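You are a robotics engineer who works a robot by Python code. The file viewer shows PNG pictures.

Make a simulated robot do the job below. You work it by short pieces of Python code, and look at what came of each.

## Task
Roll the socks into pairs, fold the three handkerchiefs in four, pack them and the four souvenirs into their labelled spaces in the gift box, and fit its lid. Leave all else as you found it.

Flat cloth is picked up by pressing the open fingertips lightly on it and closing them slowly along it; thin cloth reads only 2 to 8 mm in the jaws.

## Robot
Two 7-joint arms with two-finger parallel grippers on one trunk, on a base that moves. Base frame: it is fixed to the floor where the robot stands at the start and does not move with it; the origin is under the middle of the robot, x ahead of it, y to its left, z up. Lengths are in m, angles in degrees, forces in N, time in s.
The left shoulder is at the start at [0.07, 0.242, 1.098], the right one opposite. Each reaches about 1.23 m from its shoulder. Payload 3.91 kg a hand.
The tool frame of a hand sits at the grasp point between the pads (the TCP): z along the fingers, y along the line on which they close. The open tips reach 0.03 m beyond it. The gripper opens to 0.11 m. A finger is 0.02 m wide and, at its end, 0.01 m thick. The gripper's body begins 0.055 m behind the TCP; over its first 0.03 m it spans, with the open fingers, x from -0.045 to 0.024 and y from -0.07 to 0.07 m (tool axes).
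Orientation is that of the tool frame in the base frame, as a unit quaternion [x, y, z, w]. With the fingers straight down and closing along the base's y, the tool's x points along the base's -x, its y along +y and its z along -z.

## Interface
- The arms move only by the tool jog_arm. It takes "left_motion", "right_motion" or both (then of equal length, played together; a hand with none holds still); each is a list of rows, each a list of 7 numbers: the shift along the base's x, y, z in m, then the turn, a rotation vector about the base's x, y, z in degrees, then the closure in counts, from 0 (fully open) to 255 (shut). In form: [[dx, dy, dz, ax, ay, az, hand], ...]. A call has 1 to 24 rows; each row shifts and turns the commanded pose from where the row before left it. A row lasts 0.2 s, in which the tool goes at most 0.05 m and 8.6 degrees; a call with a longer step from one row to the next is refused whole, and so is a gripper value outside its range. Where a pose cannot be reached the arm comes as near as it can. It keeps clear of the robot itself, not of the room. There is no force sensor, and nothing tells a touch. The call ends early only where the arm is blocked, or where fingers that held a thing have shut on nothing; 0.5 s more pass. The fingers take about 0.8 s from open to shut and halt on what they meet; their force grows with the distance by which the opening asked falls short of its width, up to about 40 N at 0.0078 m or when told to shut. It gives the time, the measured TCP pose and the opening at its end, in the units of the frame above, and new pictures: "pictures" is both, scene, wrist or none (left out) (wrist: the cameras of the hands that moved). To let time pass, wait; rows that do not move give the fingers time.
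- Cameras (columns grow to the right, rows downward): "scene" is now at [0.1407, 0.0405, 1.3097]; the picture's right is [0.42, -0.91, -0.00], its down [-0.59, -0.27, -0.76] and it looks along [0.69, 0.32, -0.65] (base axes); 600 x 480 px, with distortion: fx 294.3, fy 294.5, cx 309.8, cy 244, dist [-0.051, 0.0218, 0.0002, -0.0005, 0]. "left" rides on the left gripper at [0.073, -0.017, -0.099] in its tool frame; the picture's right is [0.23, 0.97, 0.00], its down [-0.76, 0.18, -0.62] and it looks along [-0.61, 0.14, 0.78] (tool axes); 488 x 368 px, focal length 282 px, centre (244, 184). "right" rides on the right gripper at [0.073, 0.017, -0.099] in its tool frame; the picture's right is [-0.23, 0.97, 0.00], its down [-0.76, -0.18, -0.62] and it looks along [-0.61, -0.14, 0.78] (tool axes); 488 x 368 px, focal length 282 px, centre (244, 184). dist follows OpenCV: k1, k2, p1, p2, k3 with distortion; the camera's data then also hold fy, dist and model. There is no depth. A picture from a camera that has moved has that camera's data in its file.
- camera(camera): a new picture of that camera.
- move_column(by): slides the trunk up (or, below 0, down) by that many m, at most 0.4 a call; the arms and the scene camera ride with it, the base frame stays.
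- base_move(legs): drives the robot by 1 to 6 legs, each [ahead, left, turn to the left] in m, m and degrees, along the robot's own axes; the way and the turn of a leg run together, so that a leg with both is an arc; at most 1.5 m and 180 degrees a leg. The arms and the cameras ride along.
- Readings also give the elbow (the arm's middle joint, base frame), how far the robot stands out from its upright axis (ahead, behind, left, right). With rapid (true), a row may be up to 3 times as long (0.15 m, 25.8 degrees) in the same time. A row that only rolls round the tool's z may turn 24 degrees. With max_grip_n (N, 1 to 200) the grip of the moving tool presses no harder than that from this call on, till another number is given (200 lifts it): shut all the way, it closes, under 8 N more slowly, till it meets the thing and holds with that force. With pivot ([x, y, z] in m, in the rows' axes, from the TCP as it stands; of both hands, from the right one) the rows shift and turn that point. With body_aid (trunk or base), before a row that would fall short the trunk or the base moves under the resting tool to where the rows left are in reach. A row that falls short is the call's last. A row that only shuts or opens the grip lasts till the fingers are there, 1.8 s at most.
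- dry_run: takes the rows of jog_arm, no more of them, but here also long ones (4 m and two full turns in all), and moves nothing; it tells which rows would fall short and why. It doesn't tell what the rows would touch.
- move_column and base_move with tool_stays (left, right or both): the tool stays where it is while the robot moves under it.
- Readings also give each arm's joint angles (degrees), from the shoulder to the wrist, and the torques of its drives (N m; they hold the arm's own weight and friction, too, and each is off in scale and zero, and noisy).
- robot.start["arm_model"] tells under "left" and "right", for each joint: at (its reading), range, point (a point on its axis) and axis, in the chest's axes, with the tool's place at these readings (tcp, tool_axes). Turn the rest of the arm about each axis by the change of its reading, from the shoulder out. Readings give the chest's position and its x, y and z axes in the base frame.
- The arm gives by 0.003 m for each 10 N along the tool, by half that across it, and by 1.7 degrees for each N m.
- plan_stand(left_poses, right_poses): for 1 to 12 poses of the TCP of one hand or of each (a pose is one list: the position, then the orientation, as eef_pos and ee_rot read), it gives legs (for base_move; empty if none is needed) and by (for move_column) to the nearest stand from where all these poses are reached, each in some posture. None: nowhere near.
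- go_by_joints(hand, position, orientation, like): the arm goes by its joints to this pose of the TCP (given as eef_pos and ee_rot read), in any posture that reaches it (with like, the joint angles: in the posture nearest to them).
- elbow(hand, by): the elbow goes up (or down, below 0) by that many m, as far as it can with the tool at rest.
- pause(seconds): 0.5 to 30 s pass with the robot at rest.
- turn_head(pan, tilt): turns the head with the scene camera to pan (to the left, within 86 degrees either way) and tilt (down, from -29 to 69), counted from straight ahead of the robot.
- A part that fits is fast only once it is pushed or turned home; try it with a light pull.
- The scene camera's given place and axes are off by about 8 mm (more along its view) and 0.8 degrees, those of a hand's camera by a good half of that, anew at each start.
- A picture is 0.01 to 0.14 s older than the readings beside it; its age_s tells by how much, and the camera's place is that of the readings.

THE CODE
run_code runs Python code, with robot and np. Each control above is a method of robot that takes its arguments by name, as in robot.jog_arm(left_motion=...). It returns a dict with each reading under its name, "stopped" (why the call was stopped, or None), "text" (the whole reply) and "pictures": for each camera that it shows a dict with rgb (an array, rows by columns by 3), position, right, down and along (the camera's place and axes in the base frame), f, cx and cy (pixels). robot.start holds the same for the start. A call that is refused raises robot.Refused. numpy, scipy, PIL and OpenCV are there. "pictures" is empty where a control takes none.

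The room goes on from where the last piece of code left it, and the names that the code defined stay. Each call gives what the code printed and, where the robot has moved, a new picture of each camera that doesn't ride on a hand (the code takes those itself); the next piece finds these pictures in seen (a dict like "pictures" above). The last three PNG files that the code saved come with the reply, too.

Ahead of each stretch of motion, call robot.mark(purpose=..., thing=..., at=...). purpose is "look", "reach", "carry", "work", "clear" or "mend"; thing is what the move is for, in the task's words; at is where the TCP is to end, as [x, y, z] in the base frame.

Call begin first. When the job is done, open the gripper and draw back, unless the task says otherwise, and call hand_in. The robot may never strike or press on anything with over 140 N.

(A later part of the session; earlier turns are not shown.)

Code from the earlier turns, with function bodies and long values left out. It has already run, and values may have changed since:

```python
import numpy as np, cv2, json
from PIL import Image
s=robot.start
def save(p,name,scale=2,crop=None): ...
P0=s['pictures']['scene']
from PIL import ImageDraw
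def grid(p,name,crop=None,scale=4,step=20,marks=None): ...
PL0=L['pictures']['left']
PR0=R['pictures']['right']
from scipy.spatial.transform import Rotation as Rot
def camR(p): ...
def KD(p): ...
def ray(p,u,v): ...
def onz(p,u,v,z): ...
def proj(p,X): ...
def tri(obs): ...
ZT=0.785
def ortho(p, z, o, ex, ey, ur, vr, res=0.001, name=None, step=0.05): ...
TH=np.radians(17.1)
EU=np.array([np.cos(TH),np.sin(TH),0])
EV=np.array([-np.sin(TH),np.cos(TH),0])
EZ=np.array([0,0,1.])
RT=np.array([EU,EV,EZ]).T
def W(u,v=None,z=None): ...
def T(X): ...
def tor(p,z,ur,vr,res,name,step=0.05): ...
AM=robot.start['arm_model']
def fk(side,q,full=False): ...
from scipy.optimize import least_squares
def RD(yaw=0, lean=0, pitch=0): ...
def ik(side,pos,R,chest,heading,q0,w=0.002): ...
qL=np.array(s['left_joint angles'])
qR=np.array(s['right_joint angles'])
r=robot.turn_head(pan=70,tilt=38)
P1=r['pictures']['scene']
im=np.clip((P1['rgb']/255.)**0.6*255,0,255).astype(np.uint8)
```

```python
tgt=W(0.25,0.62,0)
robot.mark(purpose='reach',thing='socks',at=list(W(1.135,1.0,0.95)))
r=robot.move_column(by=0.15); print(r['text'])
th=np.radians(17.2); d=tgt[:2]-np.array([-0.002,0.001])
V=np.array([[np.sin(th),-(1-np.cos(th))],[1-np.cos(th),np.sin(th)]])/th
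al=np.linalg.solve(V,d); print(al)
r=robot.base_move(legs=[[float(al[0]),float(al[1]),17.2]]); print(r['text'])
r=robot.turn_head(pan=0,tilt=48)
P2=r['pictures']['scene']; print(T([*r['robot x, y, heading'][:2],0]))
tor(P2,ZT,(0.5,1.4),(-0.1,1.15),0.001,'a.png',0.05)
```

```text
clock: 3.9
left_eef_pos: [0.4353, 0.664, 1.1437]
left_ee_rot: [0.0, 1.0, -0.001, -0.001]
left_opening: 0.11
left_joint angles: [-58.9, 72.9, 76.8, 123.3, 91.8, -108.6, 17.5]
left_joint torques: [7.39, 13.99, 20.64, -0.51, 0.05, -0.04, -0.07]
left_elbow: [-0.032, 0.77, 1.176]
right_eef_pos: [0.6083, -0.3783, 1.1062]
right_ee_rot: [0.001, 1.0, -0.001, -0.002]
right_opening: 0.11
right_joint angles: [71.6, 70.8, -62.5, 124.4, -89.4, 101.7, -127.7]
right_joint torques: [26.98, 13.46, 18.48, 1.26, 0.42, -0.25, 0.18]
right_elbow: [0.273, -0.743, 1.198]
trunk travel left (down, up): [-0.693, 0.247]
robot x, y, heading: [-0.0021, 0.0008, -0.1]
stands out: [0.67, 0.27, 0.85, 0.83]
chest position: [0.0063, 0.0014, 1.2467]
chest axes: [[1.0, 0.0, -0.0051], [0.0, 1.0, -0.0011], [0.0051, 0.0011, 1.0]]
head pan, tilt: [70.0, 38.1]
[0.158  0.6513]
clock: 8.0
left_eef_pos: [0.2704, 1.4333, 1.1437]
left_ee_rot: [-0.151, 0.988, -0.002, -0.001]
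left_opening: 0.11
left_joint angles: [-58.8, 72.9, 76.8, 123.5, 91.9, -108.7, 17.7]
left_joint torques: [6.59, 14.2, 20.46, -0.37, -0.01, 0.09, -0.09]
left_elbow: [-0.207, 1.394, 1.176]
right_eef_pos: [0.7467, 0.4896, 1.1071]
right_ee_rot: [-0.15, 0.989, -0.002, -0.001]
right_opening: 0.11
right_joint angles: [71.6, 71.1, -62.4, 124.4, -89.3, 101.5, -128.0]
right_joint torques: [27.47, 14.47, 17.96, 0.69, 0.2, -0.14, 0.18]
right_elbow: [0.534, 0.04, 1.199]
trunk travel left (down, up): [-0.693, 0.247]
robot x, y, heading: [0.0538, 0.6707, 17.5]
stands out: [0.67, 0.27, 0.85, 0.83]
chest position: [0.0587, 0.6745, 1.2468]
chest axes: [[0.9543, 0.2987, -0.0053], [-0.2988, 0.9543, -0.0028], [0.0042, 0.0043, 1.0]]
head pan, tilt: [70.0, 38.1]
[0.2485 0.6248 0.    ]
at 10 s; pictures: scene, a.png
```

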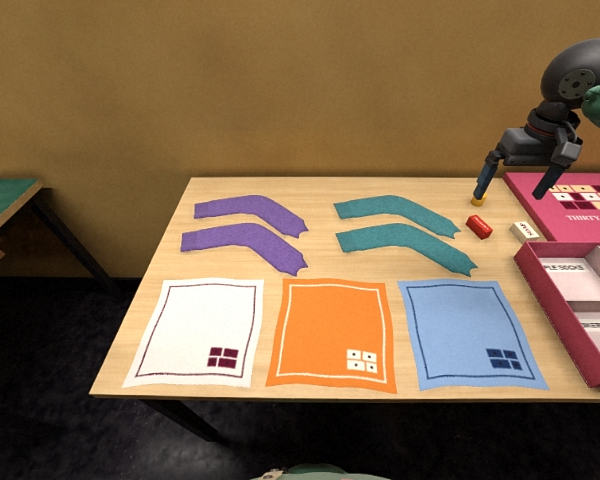

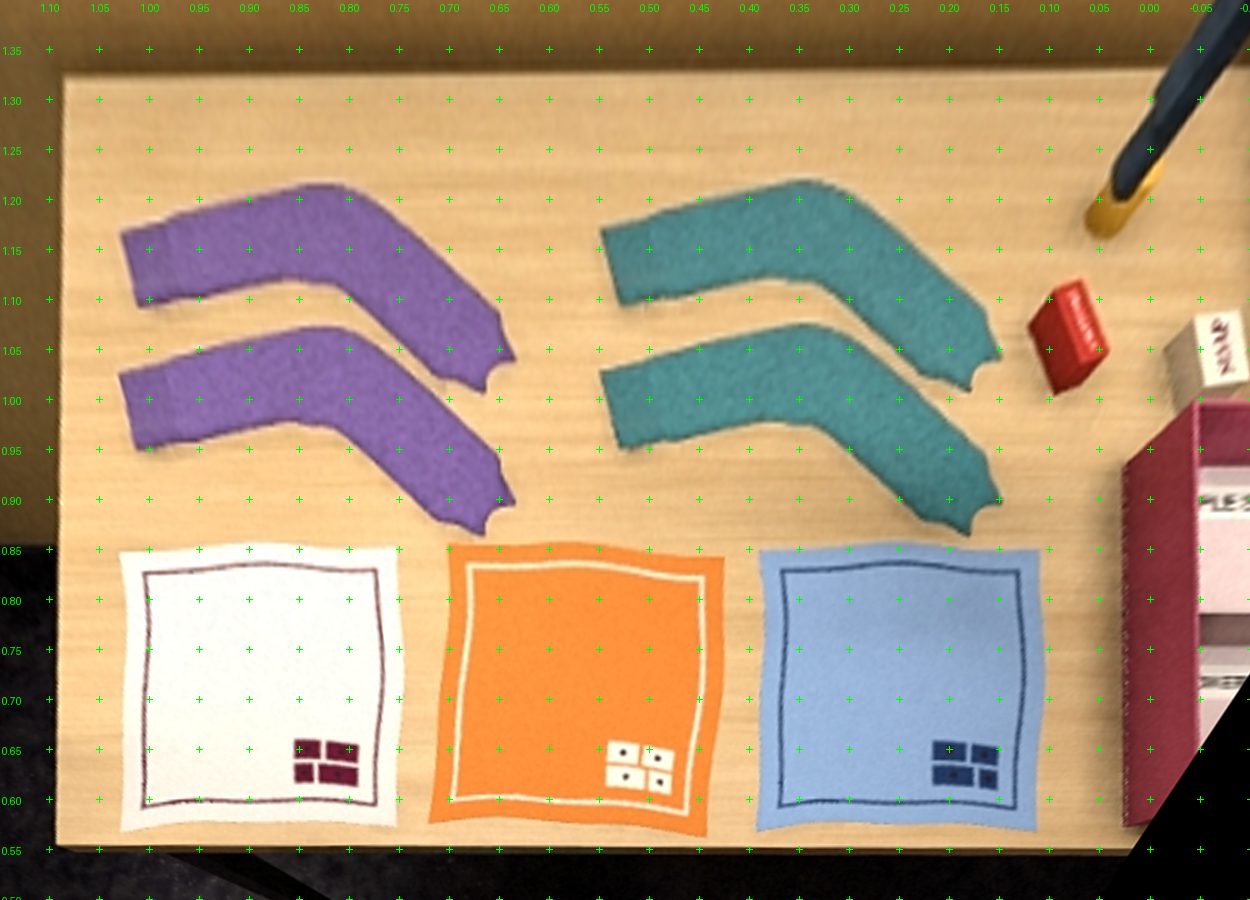

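```python
grid(P2,'a.png',(160,180,500,300),4,20)
ST=r
def chest(): return np.array(ST['chest position']),ST['robot x, y, heading'][2]
ch,hd=chest()
qL=np.array([60,50,-60,90,70,-90,30.]);qR=np.array([60,50,-60,90,70,-90,30.])
for sd,q0,p,R in [('left',qL,(1.135,1.0,.9),RD(10)),('left',qL,(1.135,1.0,.815),RD(10)),('right',qR,(1.05,.68,.815),RD(-42)),('left',qL,(1.135,.52,.815),RD(10)),('right',qR,(1.05,.2,.815),RD(-42)),
      ('left',qL,(.9,.65,.815),RD(-42,30)),('left',qL,(1.0,.78,.815),RD(-42,-45)),('left',qL,(1.0,.95,.815),RD(10,-45)),('left',qL,(1.0,.85,.815),RD(10,30)),
      ('right',qR,(.9,.2,.815),RD(-42,30)),('right',qR,(1.0,.3,.815),RD(-42,-45)),('right',qR,(1.0,.45,.815),RD(10,-45)),('right',qR,(1.0,.37,.815),RD(10,30)),]:
    q,e,a=ik(sd,W(p),R,ch,hd,q0); t,Rt,pts,axs=fk(sd,q,True); print(sd,p,np.round(q),round(e,4),round(a,1),'elbow',np.round(pts[3]+[0,0,ch[2]],2))
```

```text
left (1.135, 1.0, 0.9) [ 61.  44. -61.  80.  69. -94.  40.] 0.0 0.0 elbow [0.44 0.59 1.07]
left (1.135, 1.0, 0.815) [ 57.  42. -63.  76.  66. -88.  38.] 0.0 0.0 elbow [0.43 0.58 1.04]
right (1.05, 0.68, 0.815) [ 53.  15. -63.  84.  53. -99. 100.] 0.0 0.0 elbow [ 0.5  -0.35  0.95]
left (1.135, 0.52, 0.815) [ 62.   6. -69.  64.  58. -92.  62.] 0.0 0.0 elbow [0.55 0.27 1.01]
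right (1.05, 0.2, 0.815) [ 50.  53. -58.  90.  67. -88.  73.] 0.0 0.0 elbow [ 0.35 -0.65  1.04]
left (0.9, 0.65, 0.815) [  61.   26.  -88.  111.   39. -109.   39.] 0.0 0.0 elbow [0.5  0.44 1.  ]
left (1.0, 0.78, 0.815) [ 47.  34. -54.  83. 100. -96.  -2.] 0.0 0.0 elbow [0.42 0.52 0.95]
left (1.0, 0.95, 0.815) [ 34.  54. -45.  95.  99. -62.  28.] 0.0 0.0 elbow [0.27 0.67 0.98]
left (1.0, 0.85, 0.815) [  60.   36.  -77.   95.   53. -114.   65.] 0.0 0.0 elbow [0.47 0.53 1.03]
right (0.9, 0.2, 0.815) [ 37.  76. -61. 113.  77. -45.  76.] 0.0 0.0 elbow [ 0.18 -0.76  1.13]
right (1.0, 0.3, 0.815) [  76.   38. -102.   84.   81. -114.   90.] 0.0 0.0 elbow [ 0.5  -0.55  1.13]
right (1.0, 0.45, 0.815) [  72.   30.  -99.   97.   49. -114.   58.] 0.0 0.0 elbow [ 0.52 -0.48  1.09]
right (1.0, 0.37, 0.815) [ 44.  49. -55.  96.  89. -77.  25.] 0.0 0.0 elbow [ 0.34 -0.63  0.99]
at 10 s; pictures: a.png
```

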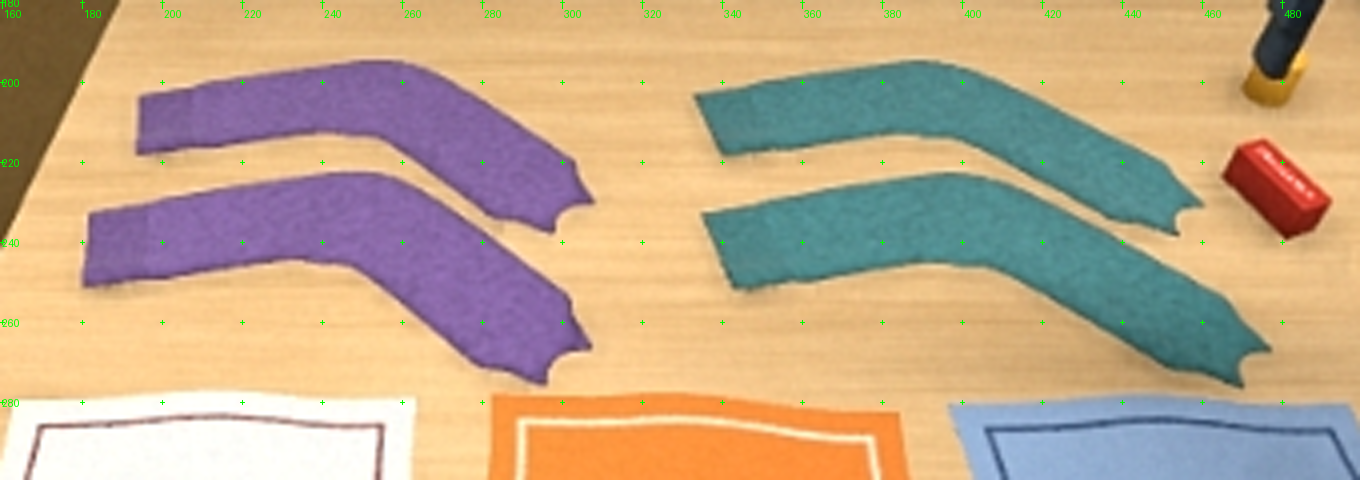

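```python
from scipy.spatial.transform import Slerp
def G(op): return int(np.clip(round(255*(1-op/0.11)),0,255))
CMD={}
def meas(sd): return np.array(ST[sd+'_eef_pos']),Rot.from_quat(ST[sd+'_ee_rot']).as_matrix()
def sync(sd,g=None):
    p,R=meas(sd); CMD[sd]=[p,R,CMD[sd][2] if g is None else g]
sync('left',0);sync('right',0)
def rep(sides=('left','right')):
    for sd in sides:
        p,R=meas(sd); e=T(p-CMD[sd][0])*1000
        print(sd,'uvz',T(p),'err mm',np.round(e,1),'ang',round(np.degrees(Rot.from_matrix(R@CMD[sd][1].T).magnitude()),1),'op',ST[sd+'_opening'],'q',np.round(ST[sd+'_joint angles']),'tq',ST[sd+'_joint torques'])
def upd(r):
    global ST
    ST=dict(ST); ST.update({k:v for k,v in r.items()})
    if r.get('stopped'): print('STOPPED:',r['stopped'])
def path(sd,wps,start=None):
    """wps: (uvz or None, R or None, grip or None, n rows[, ease]) -> list of poses, one per row"""
    p0,R0,g0=start or CMD[sd]; out=[]
    for w in wps:
        p1=p0 if w[0] is None else W(w[0]); R1=R0 if w[1] is None else w[1]; g1=g0 if w[2] is None else w[2]; n=w[3]
        ease=w[4] if len(w)>4 else 'l'
        rv=Rot.from_matrix(R1@R0.T).as_rotvec()
        for i in range(1,n+1):
            t=i/n
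            if ease=='s': t=0.5*t+0.5*(t*t*(3-2*t))
            if ease=='o': t=0.4*t+0.6*(1-(1-t)**2)
            if ease=='i': t=0.4*t+0.6*t*t
            out.append((p0+(p1-p0)*t,Rot.from_rotvec(rv*t).as_matrix()@R0,int(round(g0+(g1-g0)*i/n))))
        p0,R0,g0=p1,R1,g1
    return out
def rows(sd,poses):
    p0,R0,g0=CMD[sd]; out=[]
    for p,R,g in poses:
        out.append([*map(float,p-p0),*map(float,np.degrees(Rot.from_matrix(R@R0.T).as_rotvec())),int(g)]); p0,R0=p,R
    return out
PIC={'left':[],'right':[],'scene':[]}
def play(left=None,right=None,pics='wrist',dry=False,quiet=False,**kw):
    P={k:list(v) for k,v in (('left',left),('right',right)) if v}
    n=max(len(v) for v in P.values())
    for v in P.values(): v+= [v[-1]]*(n-len(v))
    if dry:
        r=robot.dry_run(**{k+'_motion':rows(k,v[:24]) for k,v in P.items()}); print(r['text']); return r
    for i in range(0,n,24):
        args={k+'_motion':rows(k,v[i:i+24]) for k,v in P.items()}
        if pics and i+24>=n: args['pictures']=pics
        r=robot.jog_arm(**args,**kw); upd(r)
        for k,v in P.items(): CMD[k]=list(v[i:i+24][-1])
        if r.get('stopped'):
            print(r['text'][:600]); 
            for k in P: sync(k)
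            break
    for k,p in r['pictures'].items(): PIC[k].append(p)
    if not quiet: rep(P.keys())
    return r
def cam(k):
    p=robot.camera(camera=k)['pictures'][k]; PIC[k].append(p); return p
def quat(R): return [float(x) for x in Rot.from_matrix(R).as_quat()]
def mark(purpose,thing,uvz): robot.mark(purpose=purpose,thing=thing,at=[float(x) for x in W(uvz)])
pl=(1.138,0.985,0.92); pr=(1.052,0.682,0.92)
mark('reach','far purple sock',pl)
r=robot.go_by_joints(hand='left',position=list(map(float,W(pl))),orientation=quat(RD(10)),like=[65,44,-68,80,69,-98,40]); upd(r)
CMD['left']=[W(pl),RD(10),0]; rep(['left'])
mark('reach','far purple sock',pr)
play(right=path('right',[(pr,RD(-42),G(0.055),15,'s')]))
a=cam('left'); b=PIC['right'][-1]
grid(a,'l.png',None,2.5);grid(b,'r.png',None,2.5)
```

```text
left uvz [1.1382 0.985  0.9197] err mm [ 0.2 -0.  -0.3] ang 0.4 op 0.11 q [ 63.  44. -62.  83.  70. -96.  42.] tq [48.66, 5.77, 21.97, 4.28, 0.11, 0.06, -0.07]
right uvz [1.0512 0.6826 0.9204] err mm [-0.8  0.6  0.4] ang 0.4 op 0.055 q [  69.   19.  -75.   90. -110.   97.  -72.] tq [49.24, 1.65, 18.89, 7.41, 0.31, -0.14, 0.35]
at 23 s; pictures: scene, l.png, r.png
```

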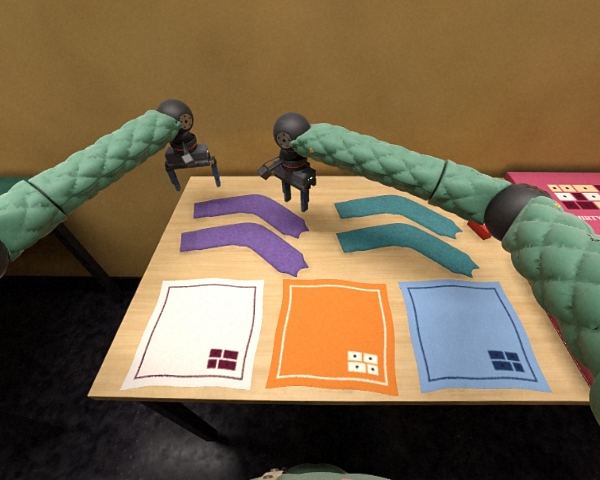

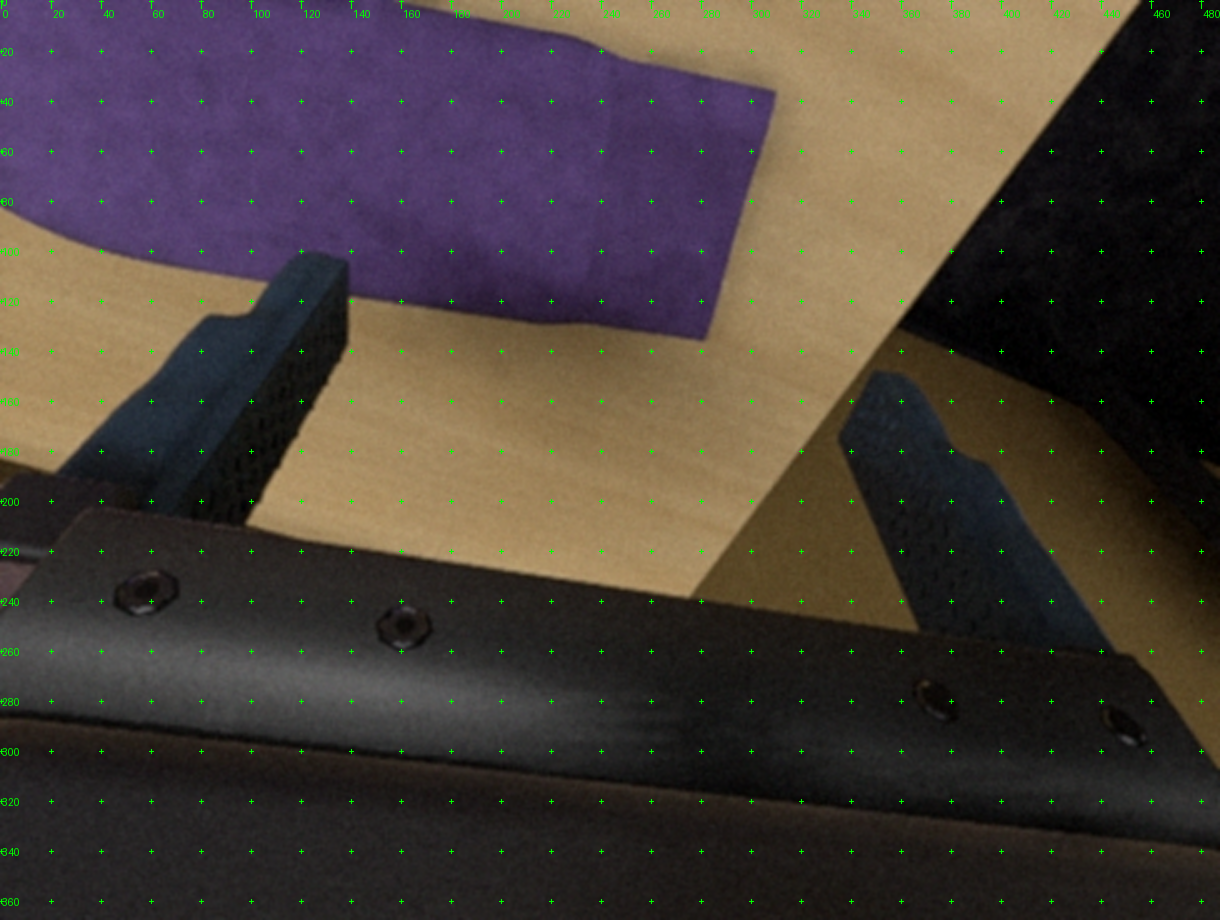

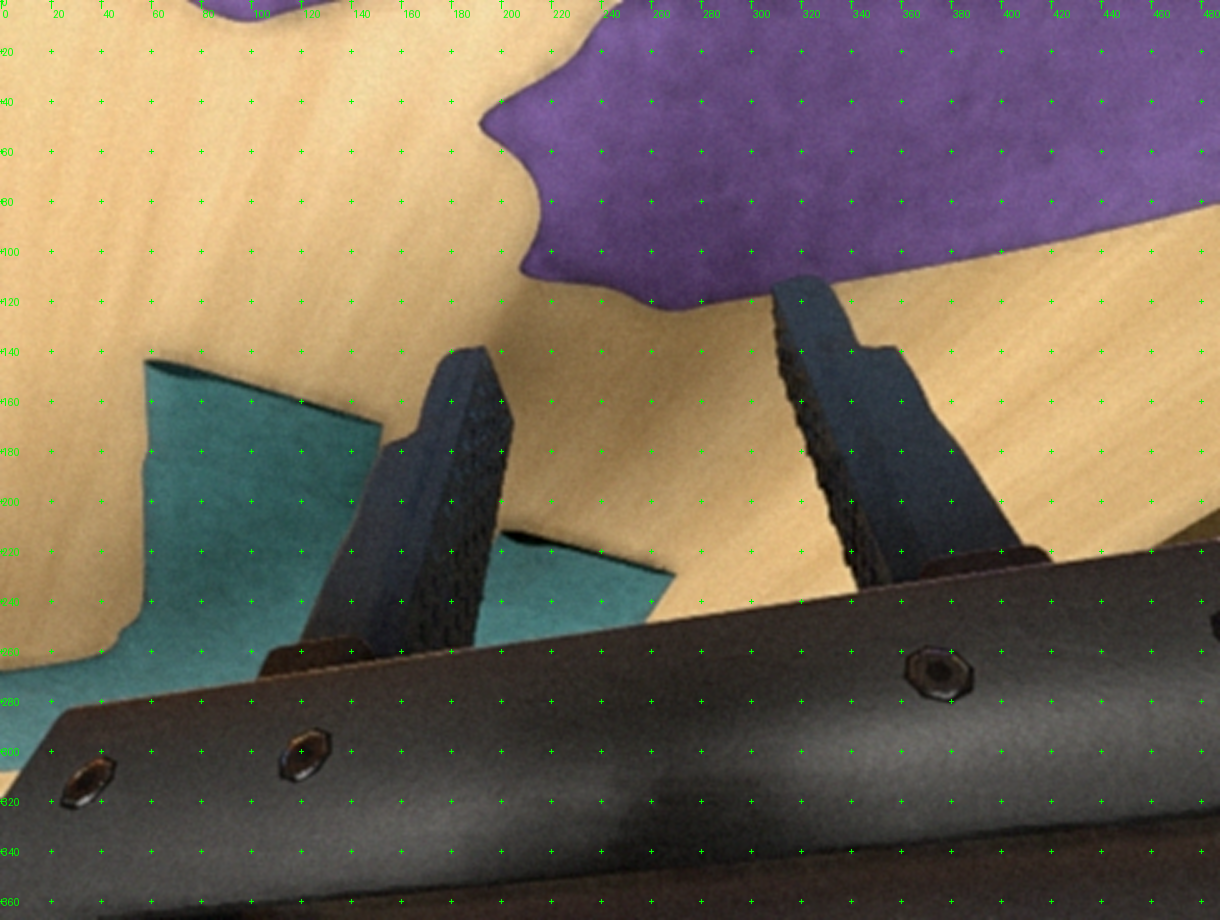

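```python
A1,B1=a,b; P3=cam('scene')
def tooltip(sd,op):
    p,R=meas(sd); return [p+R@np.array([x,y*op/2,0.03]) for y in(-1,1) for x in(0.01,-0.01)]
print(proj(A1,tooltip('left',0.11))); print(proj(B1,tooltip('right',0.055)))
def patches(items,name,h=12,sc=8,cols=6):
    n=len(items); S=(2*h+1)*sc; I=Image.new('RGB',(S*cols,S*((n+cols-1)//cols)))
    for i,(p,u,v) in enumerate(items):
        M=np.array([[1/sc,0,u-h-0.5+0.5/sc],[0,1/sc,v-h-0.5+0.5/sc]])
        im=cv2.warpAffine(p['rgb'],M,(S,S),flags=cv2.INTER_CUBIC|cv2.WARP_INVERSE_MAP)
        im=np.clip((im/255.)**0.7*255,0,255).astype(np.uint8)
        J=Image.fromarray(im);d=ImageDraw.Draw(J);c=S/2
        for k in range(-10,11,5):
            d.line([(c+k*sc,0),(c+k*sc,5)],fill=(0,255,0)); d.line([(0,c+k*sc),(5,c+k*sc)],fill=(0,255,0))
        d.line([(c-5,c),(c+5,c)],fill=(0,255,0));d.line([(c,c-5),(c,c+5)],fill=(0,255,0)); d.text((8,S-12),'%d: %.1f %.1f'%(i,u,v),fill=(255,255,0))
        I.paste(J,((i%cols)*S,(i//cols)*S))
    I.save(name)
pts={'pfc_far':(1.168,1.030),'pfc_near':(1.092,1.012),'pft_a':(1.006,0.666),'pft_b':(1.041,0.634),'tnc_near':(0.949,0.531),'tnc_far':(1.026,0.550),'tfc_far':(1.170,0.550),'tab':(1.322,1.085)}
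items=[];keys=[]
for k,uv in pts.items():
    for nm,p in(('P0',P0),('P1',P1),('P2',P2),('P3',P3),('A1',A1),('B1',B1)):
        q=proj(p,W(*uv,ZT))[0]
        if 0<q[0]<p['rgb'].shape[1] and 0<q[1]<p['rgb'].shape[0] and nm in('P2','P3','A1','B1'): items.append((p,*q));keys.append((k,nm))
print(list(enumerate(keys))); patches(items,'a.png')
```

```text
[[136.8387 103.9588]
 [137.0121 140.0345]
 [350.0853 148.8251]
 [334.2387 178.0543]]
[[188.383  136.4731]
 [200.759  167.1843]
 [294.1623 113.7909]
 [298.6619 147.9135]]
[(0, ('pfc_far', 'P2')), (1, ('pfc_far', 'P3')), (2, ('pfc_far', 'A1')), (3, ('pfc_near', 'P2')), (4, ('pfc_near', 'P3')), (5, ('pfc_near', 'A1')), (6, ('pft_a', 'P2')), (7, ('pft_a', 'P3')), (8, ('pft_a', 'B1')), (9, ('pft_b', 'P2')), (10, ('pft_b', 'P3')), (11, ('pft_b', 'B1')), (12, ('tnc_near', 'P2')), (13, ('tnc_near', 'P3')), (14, ('tnc_near', 'B1')), (15, ('tnc_far', 'P2')), (16, ('tnc_far', 'P3')), (17, ('tnc_far', 'B1')), (18, ('tfc_far', 'P2')), (19, ('tfc_far', 'P3')), (20, ('tfc_far', 'B1')), (21, ('tab', 'P2')), (22, ('tab', 'P3')), (23, ('tab', 'A1'))]
at 23 s; pictures: a.png
```

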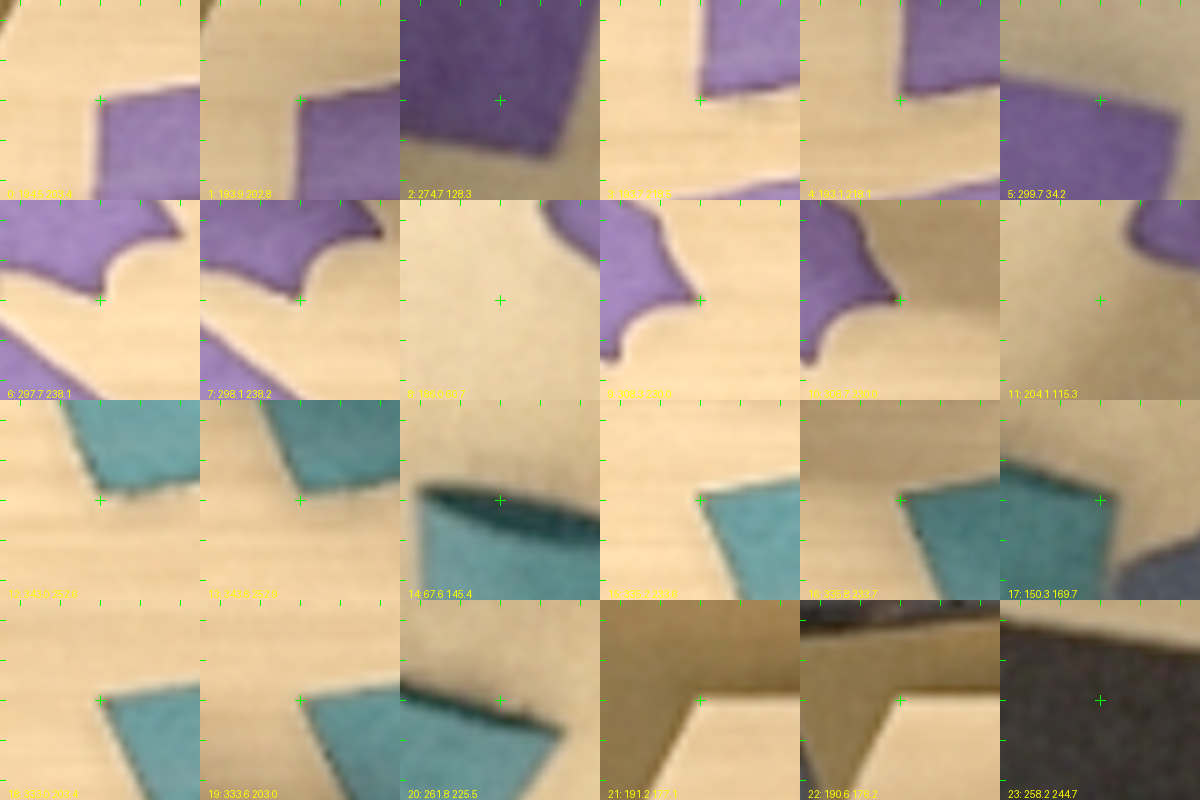

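```python
rr=robot.camera(camera='right'); print(rr['text']); B1=rr['pictures']['right']; print({a:b for a,b in B1.items() if a!='rgb'})
print({a:b for a,b in b.items() if a!='rgb'})
items=[(B1,192,48.5),(B1,208,107),(B1,57.5,143.5),(B1,152.5,169.3),(B1,269.5,229.5),(B1,193.5,138),(B1,204.5,168),(B1,305,114),(A1,281.5,135.5),(A1,309.7,36.5),(A1,138.5,104),(A1,138.5,138),(A1,349.5,148.3),(A1,335,175),(PR0,369,101),(PR0,368,135),(PR0,143,147),(PR0,158,176)]
patches(items,'a.png')
grid(B1,'r.png',None,2.5)
```

```text
taken
{'position': array([0.7443, 1.0079, 1.0202]), 'right': array([ 0.6128,  0.7902, -0.0028]), 'down': array([ 0.6182, -0.4771,  0.6246]), 'along': array([ 0.4923, -0.3844, -0.7809]), 'f': 282.0, 'cx': 244.0, 'cy': 184.0, 'age_s': 0.037}
{'position': array([0.7443, 1.0079, 1.0202]), 'right': array([ 0.6128,  0.7902, -0.0028]), 'down': array([ 0.6182, -0.4771,  0.6246]), 'along': array([ 0.4923, -0.3844, -0.7809]), 'f': 282.0, 'cx': 244.0, 'cy': 184.0, 'age_s': 0.037}
at 23 s; pictures: a.png, r.png
```

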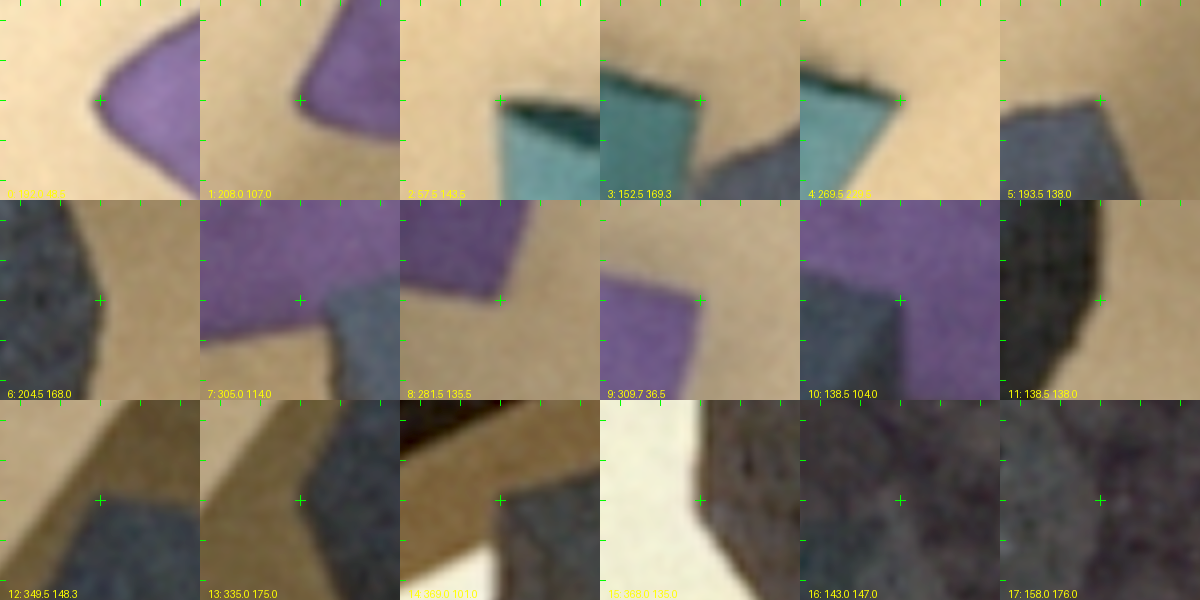

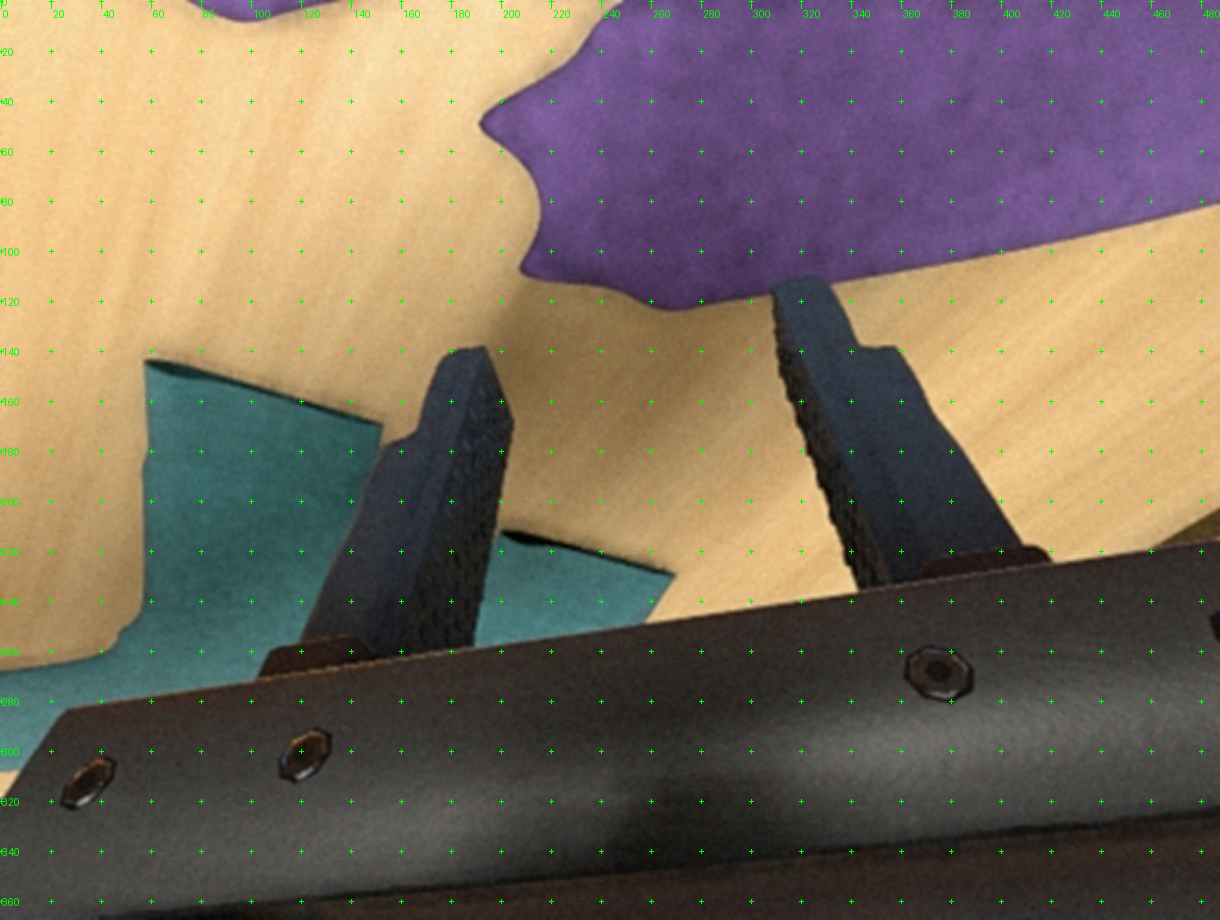

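```python
DEL={'scene':np.zeros(6),'left':np.zeros(6),'right':np.zeros(6)}
def fixd(p,d):
    R=camR(p); q=dict(p); q['position']=np.array(p['position'])+R@d[:3]
    R2=R@Rot.from_rotvec(d[3:]).as_matrix(); q['right'],q['down'],q['along']=R2.T; return q
def fix(p,k): return fixd(p,DEL[k])
OBS=[]  # (pic,camname,point,u,v,sigma,stand)
def ob(p,k,nm,u,v,sg=0.7,stand=1): OBS.append((p,k,nm,u,v,sg,stand))
for nm,uv2,uv3 in [('pfc_far',(194.3,203.4),(193.7,202.8)),('pfc_near',(193.6,218.1),(193.1,217.7)),('pft_a',(297.9,237.6),(298.2,237.8)),('pft_b',(308.2,230),(308.7,229.8)),('tnc_near',(343.2,252),(343.9,252)),('tnc_far',(335,233.1),(335.7,233.2)),('tfc_far',(333,203.2),(333.6,202.9))]:
    ob(P2,'scene',nm,*uv2);ob(P3,'scene',nm,*uv3)
for nm,uv in [('pft_a',(191.5,48.7)),('pft_b',(207.5,107.5)),('tnc_near',(57.5,143.5)),('tnc_far',(152.5,169.3)),('tfc_far',(269.5,229.3))]: ob(B1,'right',nm,*uv,1.2)
ob(A1,'left','pfc_far',281.5,135.5,1);ob(A1,'left','pfc_near',309.7,36.5,1)
FIXED={}
def tipobs(p,k,pos,R,op,uvs,sg=1.5):
    for i,(X,uv) in enumerate(zip([pos+R@np.array([x,y*op/2,0.03]) for y in(-1,1) for x in(0.0095,-0.0095)],uvs)):
        if uv is None: continue
        nm='tip%d'%len(FIXED); FIXED[nm]=X; ob(p,k,nm,*uv,sg,1)
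tipobs(A1,'left',*meas('left'),0.11,[(138.7,104),(138.7,138),(349.5,148),(335,175)])
tipobs(B1,'right',*meas('right'),0.055,[(193.5,138),(204.7,168),(308,114),None])
tipobs(PR0,'right',np.array(s['right_eef_pos']),Rot.from_quat(s['right_ee_rot']).as_matrix(),0.11,[(141,146.5),(158,175),(368.7,100.7),(367.7,135.5)])
# handkerchief corner features (inner line corners + dots) in P0,P1,P2,PL0
hp={'o_nl':(0.603,0.695),'o_nr':(0.587,0.463),'o_fr':(0.821,0.446),'b_nl':(0.594,0.370),'b_nr':(0.593,0.134),'b_fr':(0.828,0.131),'b_fl':(0.830,0.368),'w_nr':(0.595,0.773),'w_fr':(0.829,0.773),'o_d1':(0.647,0.526),'o_d4':(0.617,0.490)}
items=[];keys=[]
for k,uv in hp.items():
    for nm,p,off in(('P0',P0,(0.007,0.016)),('P1',P1,(0.005,0.012)),('P2',P2,(0,0)),('PL0',PL0,(0.007,0.018))):
        q=proj(p,W(uv[0]+off[0],uv[1]+off[1],ZT))[0]
        if 0<q[0]<p['rgb'].shape[1] and 0<q[1]<p['rgb'].shape[0]: items.append((p,*q));keys.append((k,nm))
print(list(enumerate(keys))); patches(items,'a.png',h=10,sc=8,cols=8)
```

```text
[(0, ('o_nl', 'P0')), (1, ('o_nl', 'P1')), (2, ('o_nl', 'P2')), (3, ('o_nl', 'PL0')), (4, ('o_nr', 'P0')), (5, ('o_nr', 'P1')), (6, ('o_nr', 'P2')), (7, ('o_nr', 'PL0')), (8, ('o_fr', 'P0')), (9, ('o_fr', 'P1')), (10, ('o_fr', 'P2')), (11, ('o_fr', 'PL0')), (12, ('b_nl', 'P0')), (13, ('b_nl', 'P1')), (14, ('b_nl', 'P2')), (15, ('b_nl', 'PL0')), (16, ('b_nr', 'P0')), (17, ('b_nr', 'P1')), (18, ('b_nr', 'P2')), (19, ('b_fr', 'P0')), (20, ('b_fr', 'P1')), (21, ('b_fr', 'P2')), (22, ('b_fr', 'PL0')), (23, ('b_fl', 'P0')), (24, ('b_fl', 'P1')), (25, ('b_fl', 'P2')), (26, ('b_fl', 'PL0')), (27, ('w_nr', 'P0')), (28, ('w_nr', 'P1')), (29, ('w_nr', 'P2')), (30, ('w_fr', 'P0')), (31, ('w_fr', 'P1')), (32, ('w_fr', 'P2')), (33, ('w_fr', 'PL0')), (34, ('o_d1', 'P0')), (35, ('o_d1',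 'P1')), (36, ('o_d1', 'P2')), (37, ('o_d1', 'PL0')), (38, ('o_d4', 'P0')), (39, ('o_d4', 'P1')), (40, ('o_d4', 'P2')), (41, ('o_d4', 'PL0'))]
at 23 s; pictures: a.png
```

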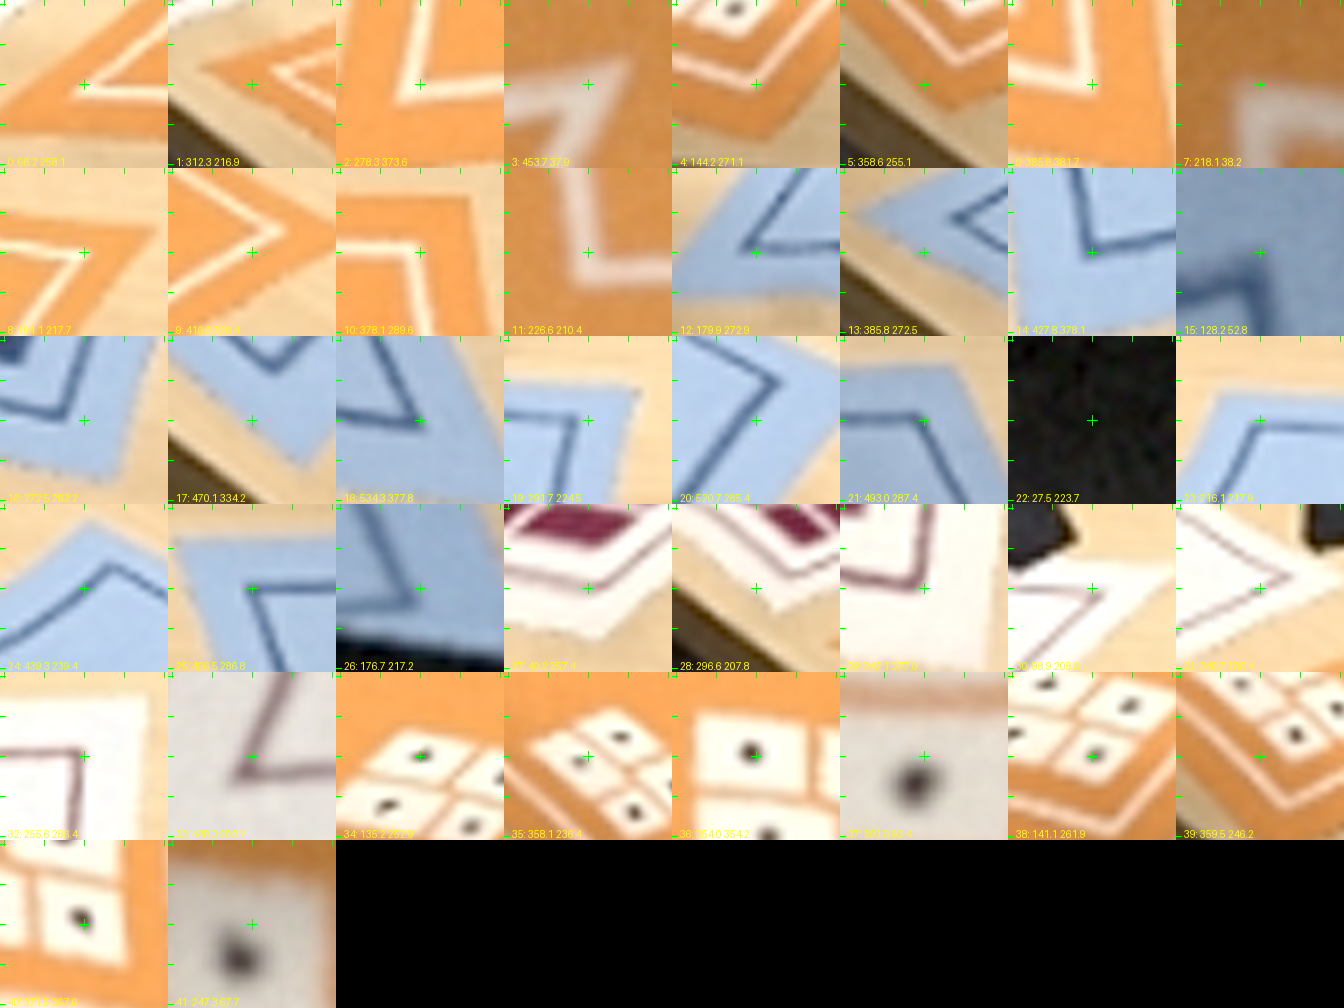

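```python
offs=[(-6,9),(26,-13),(-14,12),(14,-5),(-4,0),(33,-22),(-4,1),(-10,19),(-4,3),(25,-21),(-7,-3),(1,22),(-11,-4),(33,-34),(-3,2),(-10,18),(-21,-5),(21,-51),(-2,5),(-15,-1),(19,-38),(-6,-3),None,(-1,7),(28,-22),(0,1),(-9,15),(9,-1),(34,-11),(-5,-2),(10,7),(31,-11),(-5,-4),(-9,19),(3,0),(33,-19),(-5,-4),(-9,30),(4,-1),(36,-20),(-3,-5),(-13,35)]
for (p,u,v),(k,nm),o in zip(items,keys,offs):
    if o is None: continue
    ob(p,'left' if nm=='PL0' else 'scene',k,u+o[0]/8,v+o[1]/8,0.5,1 if nm=='P2' else 0)
ZOFF={k:0.002 for k in hp}; ZOFF.update({k:0.004 for k in pts})
def bundle(verbose=True,zprior=None,odo=(0.01,0.01)):
    names=sorted({o[2] for o in OBS if o[2] not in FIXED}); stands=sorted({o[6] for o in OBS if o[6]!=1})
    X0=[]
    for n in names:
        oo=[o for o in OBS if o[2]==n]
        X0.append(onz(oo[0][0],oo[0][3],oo[0][4],ZT+ZOFF[n]) if n in ZOFF else tri([(o[0],o[3],o[4]) for o in oo])[0])
    ns=len(stands); x0=np.r_[DEL['scene'],DEL['left'],DEL['right'],ZT,np.zeros(3*ns),np.ravel(X0)]
    def f(x,show=False):
        d={'scene':x[:6],'left':x[6:12],'right':x[12:18]}; z=x[18]; od=dict(zip(stands,x[19:19+3*ns].reshape(-1,3))); X=dict(zip(names,x[19+3*ns:].reshape(-1,3))); X.update(FIXED)
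        res=[]; cache={}
        for p,k,n,u,v,sg,st in OBS:
            Y=X[n]
            if st!=1 and n not in FIXED: o=od[st]; Y=Y+np.array([o[0]-o[2]*Y[1],o[1]+o[2]*Y[0],0])
            if id(p) not in cache: cache[id(p)]=fixd(p,d[k])
            e=proj(cache[id(p)],Y)[0]-(u,v); res+=list(e/sg)
            if show and np.abs(e).max()>1.5*sg: print('  big',k,n,np.round(e,1))
        res+=list(d['scene'][:3]/[.006,.006,.01])+list(d['scene'][3:]/.01)
        for k in('left','right'): res+=list(d[k][:3]/[.003,.003,.005])+list(d[k][3:]/.006)
        for o in od.values(): res+=list(o/[odo[0],odo[0],odo[1]])
        for n in names:
            if n in ZOFF: res.append((X[n][2]-z-ZOFF[n])/(0.001 if ZOFF[n]<0.003 else 0.002))
        if zprior: res.append((z-zprior[0])/zprior[1])
        return np.array(res)
    r=least_squares(f,x0,x_scale=0.01); x=r.x; f(x,verbose)
    sd=np.sqrt(np.diag(np.linalg.inv(r.jac.T@r.jac)))
    for i,k in enumerate(('scene','left','right')):
        DEL[k]=x[6*i:6*i+6]; print(k,np.round(DEL[k][:3]*1000,1),np.round(np.degrees(DEL[k][3:]),2),'+-',np.round(sd[6*i:6*i+3]*1000,1))
    print('z',x[18],'+-',sd[18],'odo',x[19:19+3*ns],'rms',np.sqrt(np.mean(r.fun**2)))
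    return dict(zip(names,x[19+3*ns:].reshape(-1,3))),x[18]
XS,zt=bundle()
for k,v in XS.items(): print(k,T(v))
```

```text
scene [-5.5 -0.6 10.5] [ 0.45 -0.38  0.34] +- [1.8 2.1 1. ]
left [-1.1  0.8 -1.7] [-0.1   0.2   0.26] +- [0.7 0.7 1. ]
right [-3.9 -1.   8.9] [ 0.05 -0.12 -0.15] +- [0.9 0.8 0.8]
z 0.7963800566434327 +- 0.0012585167738426984 odo [0.0009 0.0008 0.0001] rms 0.38751733753705947
b_fl [0.8288 0.3873 0.7981]
b_fr [0.8267 0.1602 0.7982]
b_nl [0.5992 0.391  0.7991]
b_nr [0.5971 0.1638 0.7984]
o_d1 [0.6529 0.5414 0.7982]
o_d4 [0.624  0.506  0.7981]
o_fr [0.8217 0.4648 0.7984]
o_nl [0.6065 0.7076 0.7983]
o_nr [0.5928 0.4805 0.7983]
pfc_far [1.1663 1.0345 0.7999]
pfc_near [1.0892 1.0157 0.8012]
pft_a [1.0044 0.6762 0.7999]
pft_b [1.0357 0.6455 0.8005]
tfc_far [1.1634 0.5631 0.8003]
tnc_far [1.0244 0.5635 0.7995]
tnc_near [0.9465 0.5438 0.8017]
w_fr [0.8316 0.7823 0.7982]
w_nr [0.6024 0.782  0.7988]
at 23 s; pictures: none, as the robot has not moved
```

```python
ZT=0.7964
def ov(p,k,z,ur,vr,res,name,step=0.02): return tor(fix(p,k),z,ur,vr,res,name,step)
ov(P3,'scene',ZT+0.004,(0.82,1.26),(0.5,1.1),0.0005,'a.png')
ov(A1,'left',ZT+0.004,(1.06,1.26),(0.85,1.1),0.0004,'l.png')
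ov(B1,'right',ZT+0.004,(0.92,1.2),(0.5,0.8),0.0004,'r.png')
```

```text
at 23 s; pictures: a.png, l.png, r.png
```

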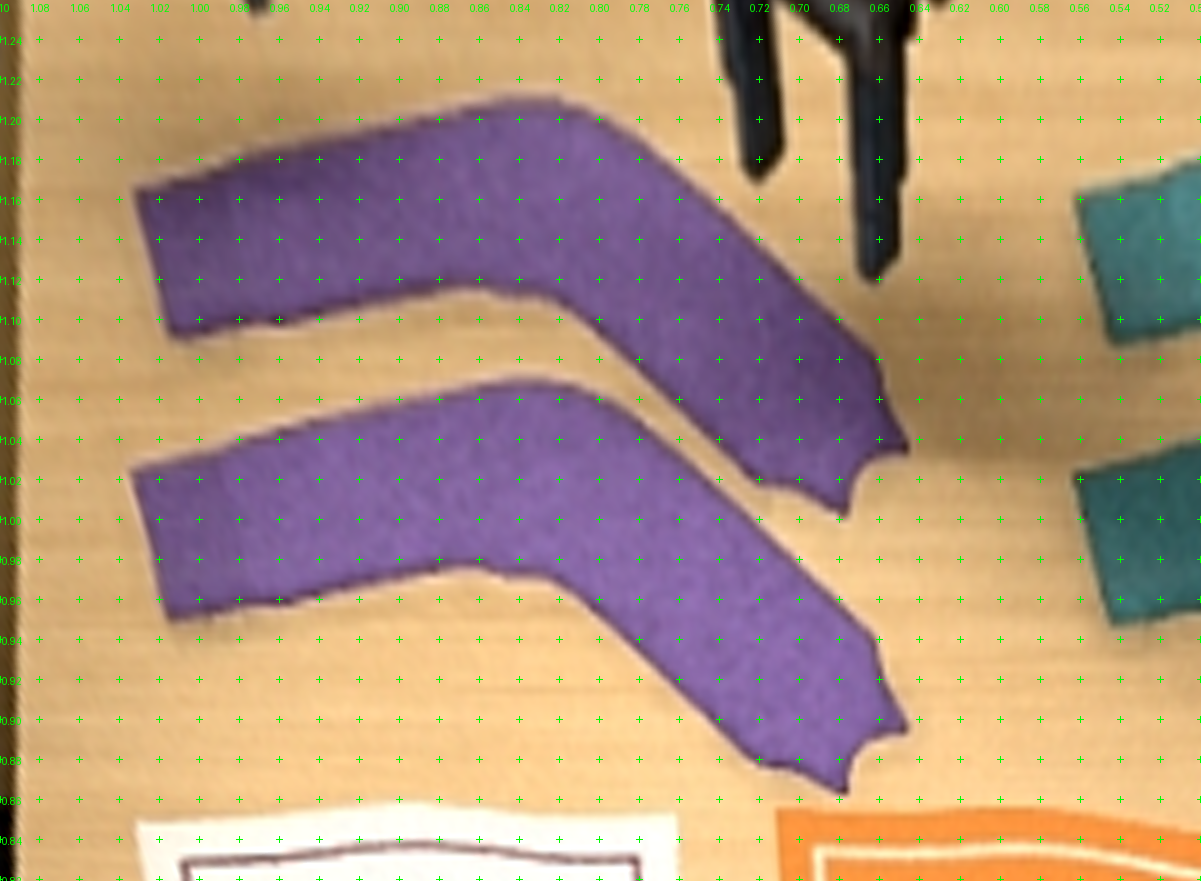

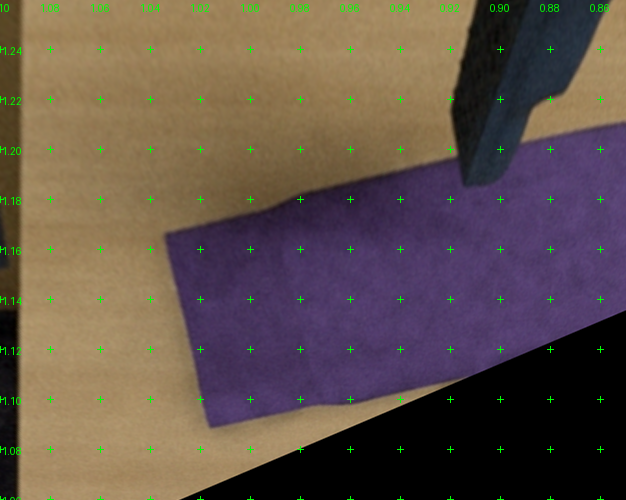

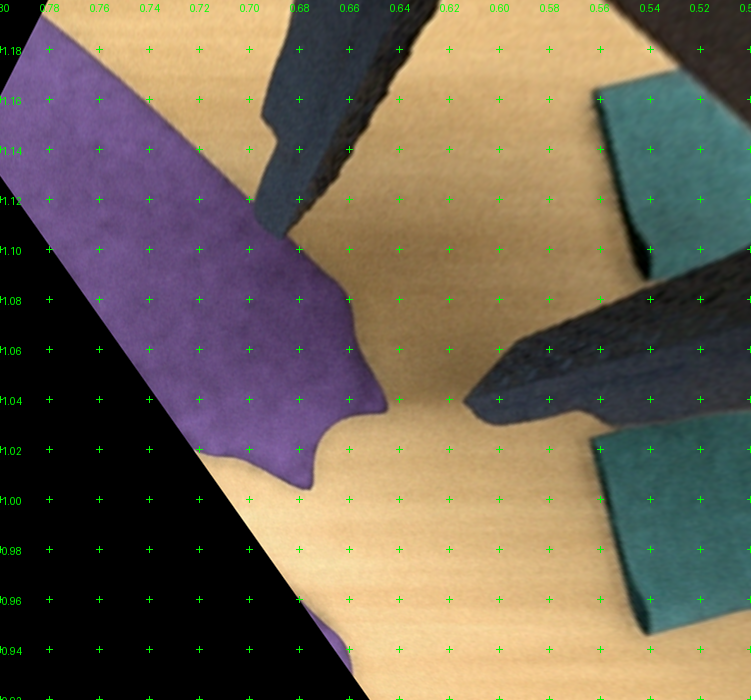

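```python
dl=np.array([0.225,-0.974,0]); df=np.array([0.682,0.731,0])
gl=np.array([1.128,1.025,0])+0.04*dl; gr=np.array([1.028,0.668,0])+0.04*df
def Z(p,z): return np.array([p[0],p[1],z])
ZG=ZT+0.03
mark('reach','far purple sock',Z(gl,ZG+0.003))
play(left=path('left',[(Z(gl,ZG+0.010),RD(13),G(0.055),6,'o')]),right=path('right',[(Z(gr,ZG+0.010),RD(-43),G(0.055),6,'o')]))
for h in(0.006,0.003):
    play(left=path('left',[(Z(gl,ZG+h),None,None,1)]),right=path('right',[(Z(gr,ZG+h),None,None,1)]))
a=cam('left');b=cam('right')
def two(a,b,name,sc=1.6,h=270):
    im=np.hstack([a['rgb'][:h],b['rgb'][:h]]); im=np.clip((im/255.)**0.75*255,0,255).astype(np.uint8); save(im,name,sc)
two(a,b,'a.png')
```

```text
left uvz [1.1374 0.9859 0.8366] err mm [ 0.4 -0.2  0.2] ang 0.3 op 0.0552 q [ 59.  43. -64.  80.  68. -90.  44.] tq [48.78, 6.85, 21.53, 4.66, -0.07, 0.02, -0.05]
right uvz [1.0544 0.6972 0.8371] err mm [-0.9 -0.1  0.7] ang 0.4 op 0.055 q [  65.   17.  -78.   85. -114.   92.  -72.] tq [48.97, 1.46, 18.92, 7.24, 0.36, -0.27, 0.26]
left uvz [1.1374 0.9859 0.8333] err mm [ 0.4 -0.2  0.9] ang 0.4 op 0.0552 q [ 59.  43. -64.  80.  67. -90.  44.] tq [47.11, 6.28, 20.03, 4.11, 0.07, 0.04, -0.13]
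right uvz [1.0543 0.6969 0.8336] err mm [-1.  -0.3  1.2] ang 0.4 op 0.055 q [  65.   17.  -78.   85. -115.   92.  -72.] tq [49.9, 0.41, 18.52, 6.92, 0.32, -0.15, 0.1]
left uvz [1.1373 0.9858 0.8328] err mm [ 0.3 -0.3  3.4] ang 0.3 op 0.0553 q [ 59.  43. -64.  80.  67. -90.  44.] tq [44.06, 5.95, 17.57, 3.94, 0.13, 0.21, -0.11]
right uvz [1.0543 0.6968 0.8323] err mm [-1.  -0.4  2.9] ang 0.3 op 0.055 q [  65.   17.  -78.   85. -115.   92.  -73.] tq [46.08, 1.26, 15.86, 6.57, 0.31, -0.16, 0.25]
at 27 s; pictures: scene, a.png
```

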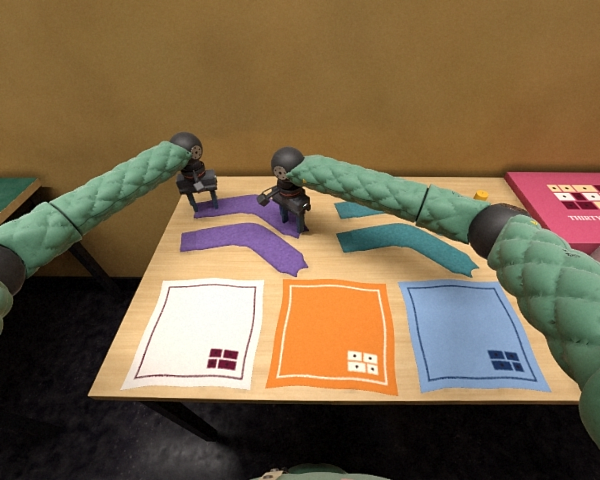

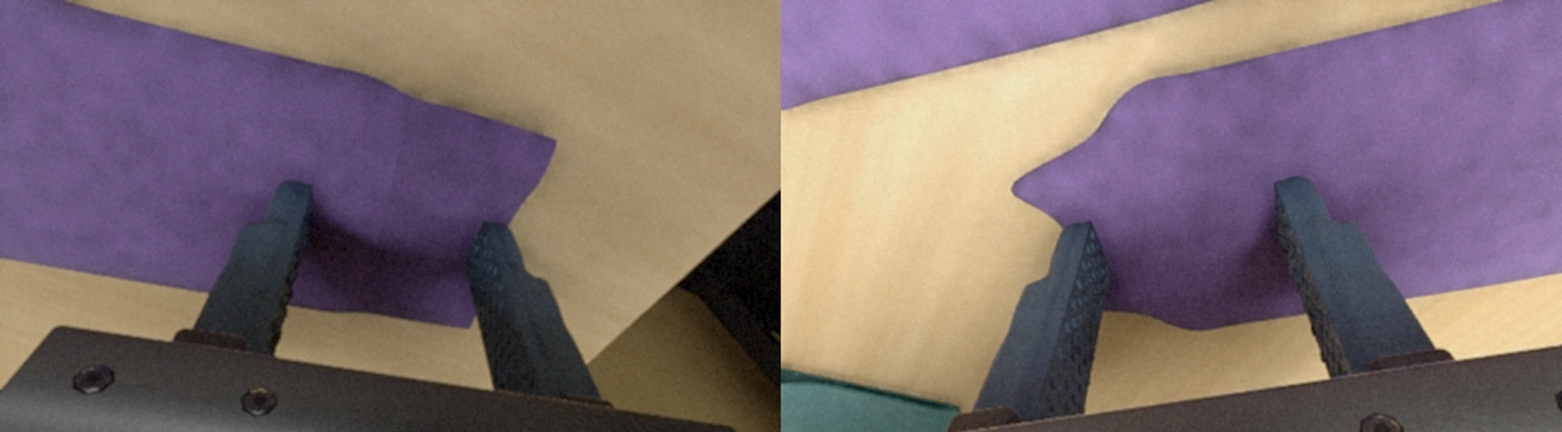

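```python
mark('work','far purple sock',Z(gl+0.02*dl,ZG+0.004))
play(left=path('left',[(Z(gl+0.02*dl,ZG+0.004),None,G(0.014),8),(None,None,255,2)]),right=path('right',[(Z(gr+0.02*df,ZG+0.0035),None,G(0.014),8),(None,None,255,2)]),max_grip_n=20)
a=cam('left');b=cam('right');two(a,b,'a.png')
```

```text
left uvz [1.1425 0.9663 0.8328] err mm [ 1.  -0.3  2.4] ang 0.4 op 0.0043 q [ 59.  41. -64.  79.  67. -90.  45.] tq [44.75, 5.7, 17.55, 3.79, -0.03, 0.21, -0.13]
right uvz [1.0679 0.7115 0.8324] err mm [-1.  -0.3  2.5] ang 0.3 op 0.0041 q [  65.   15.  -78.   82. -115.   91.  -73.] tq [47.95, 1.0, 15.83, 6.23, 0.31, -0.07, 0.31]
at 30 s; pictures: scene, a.png
```

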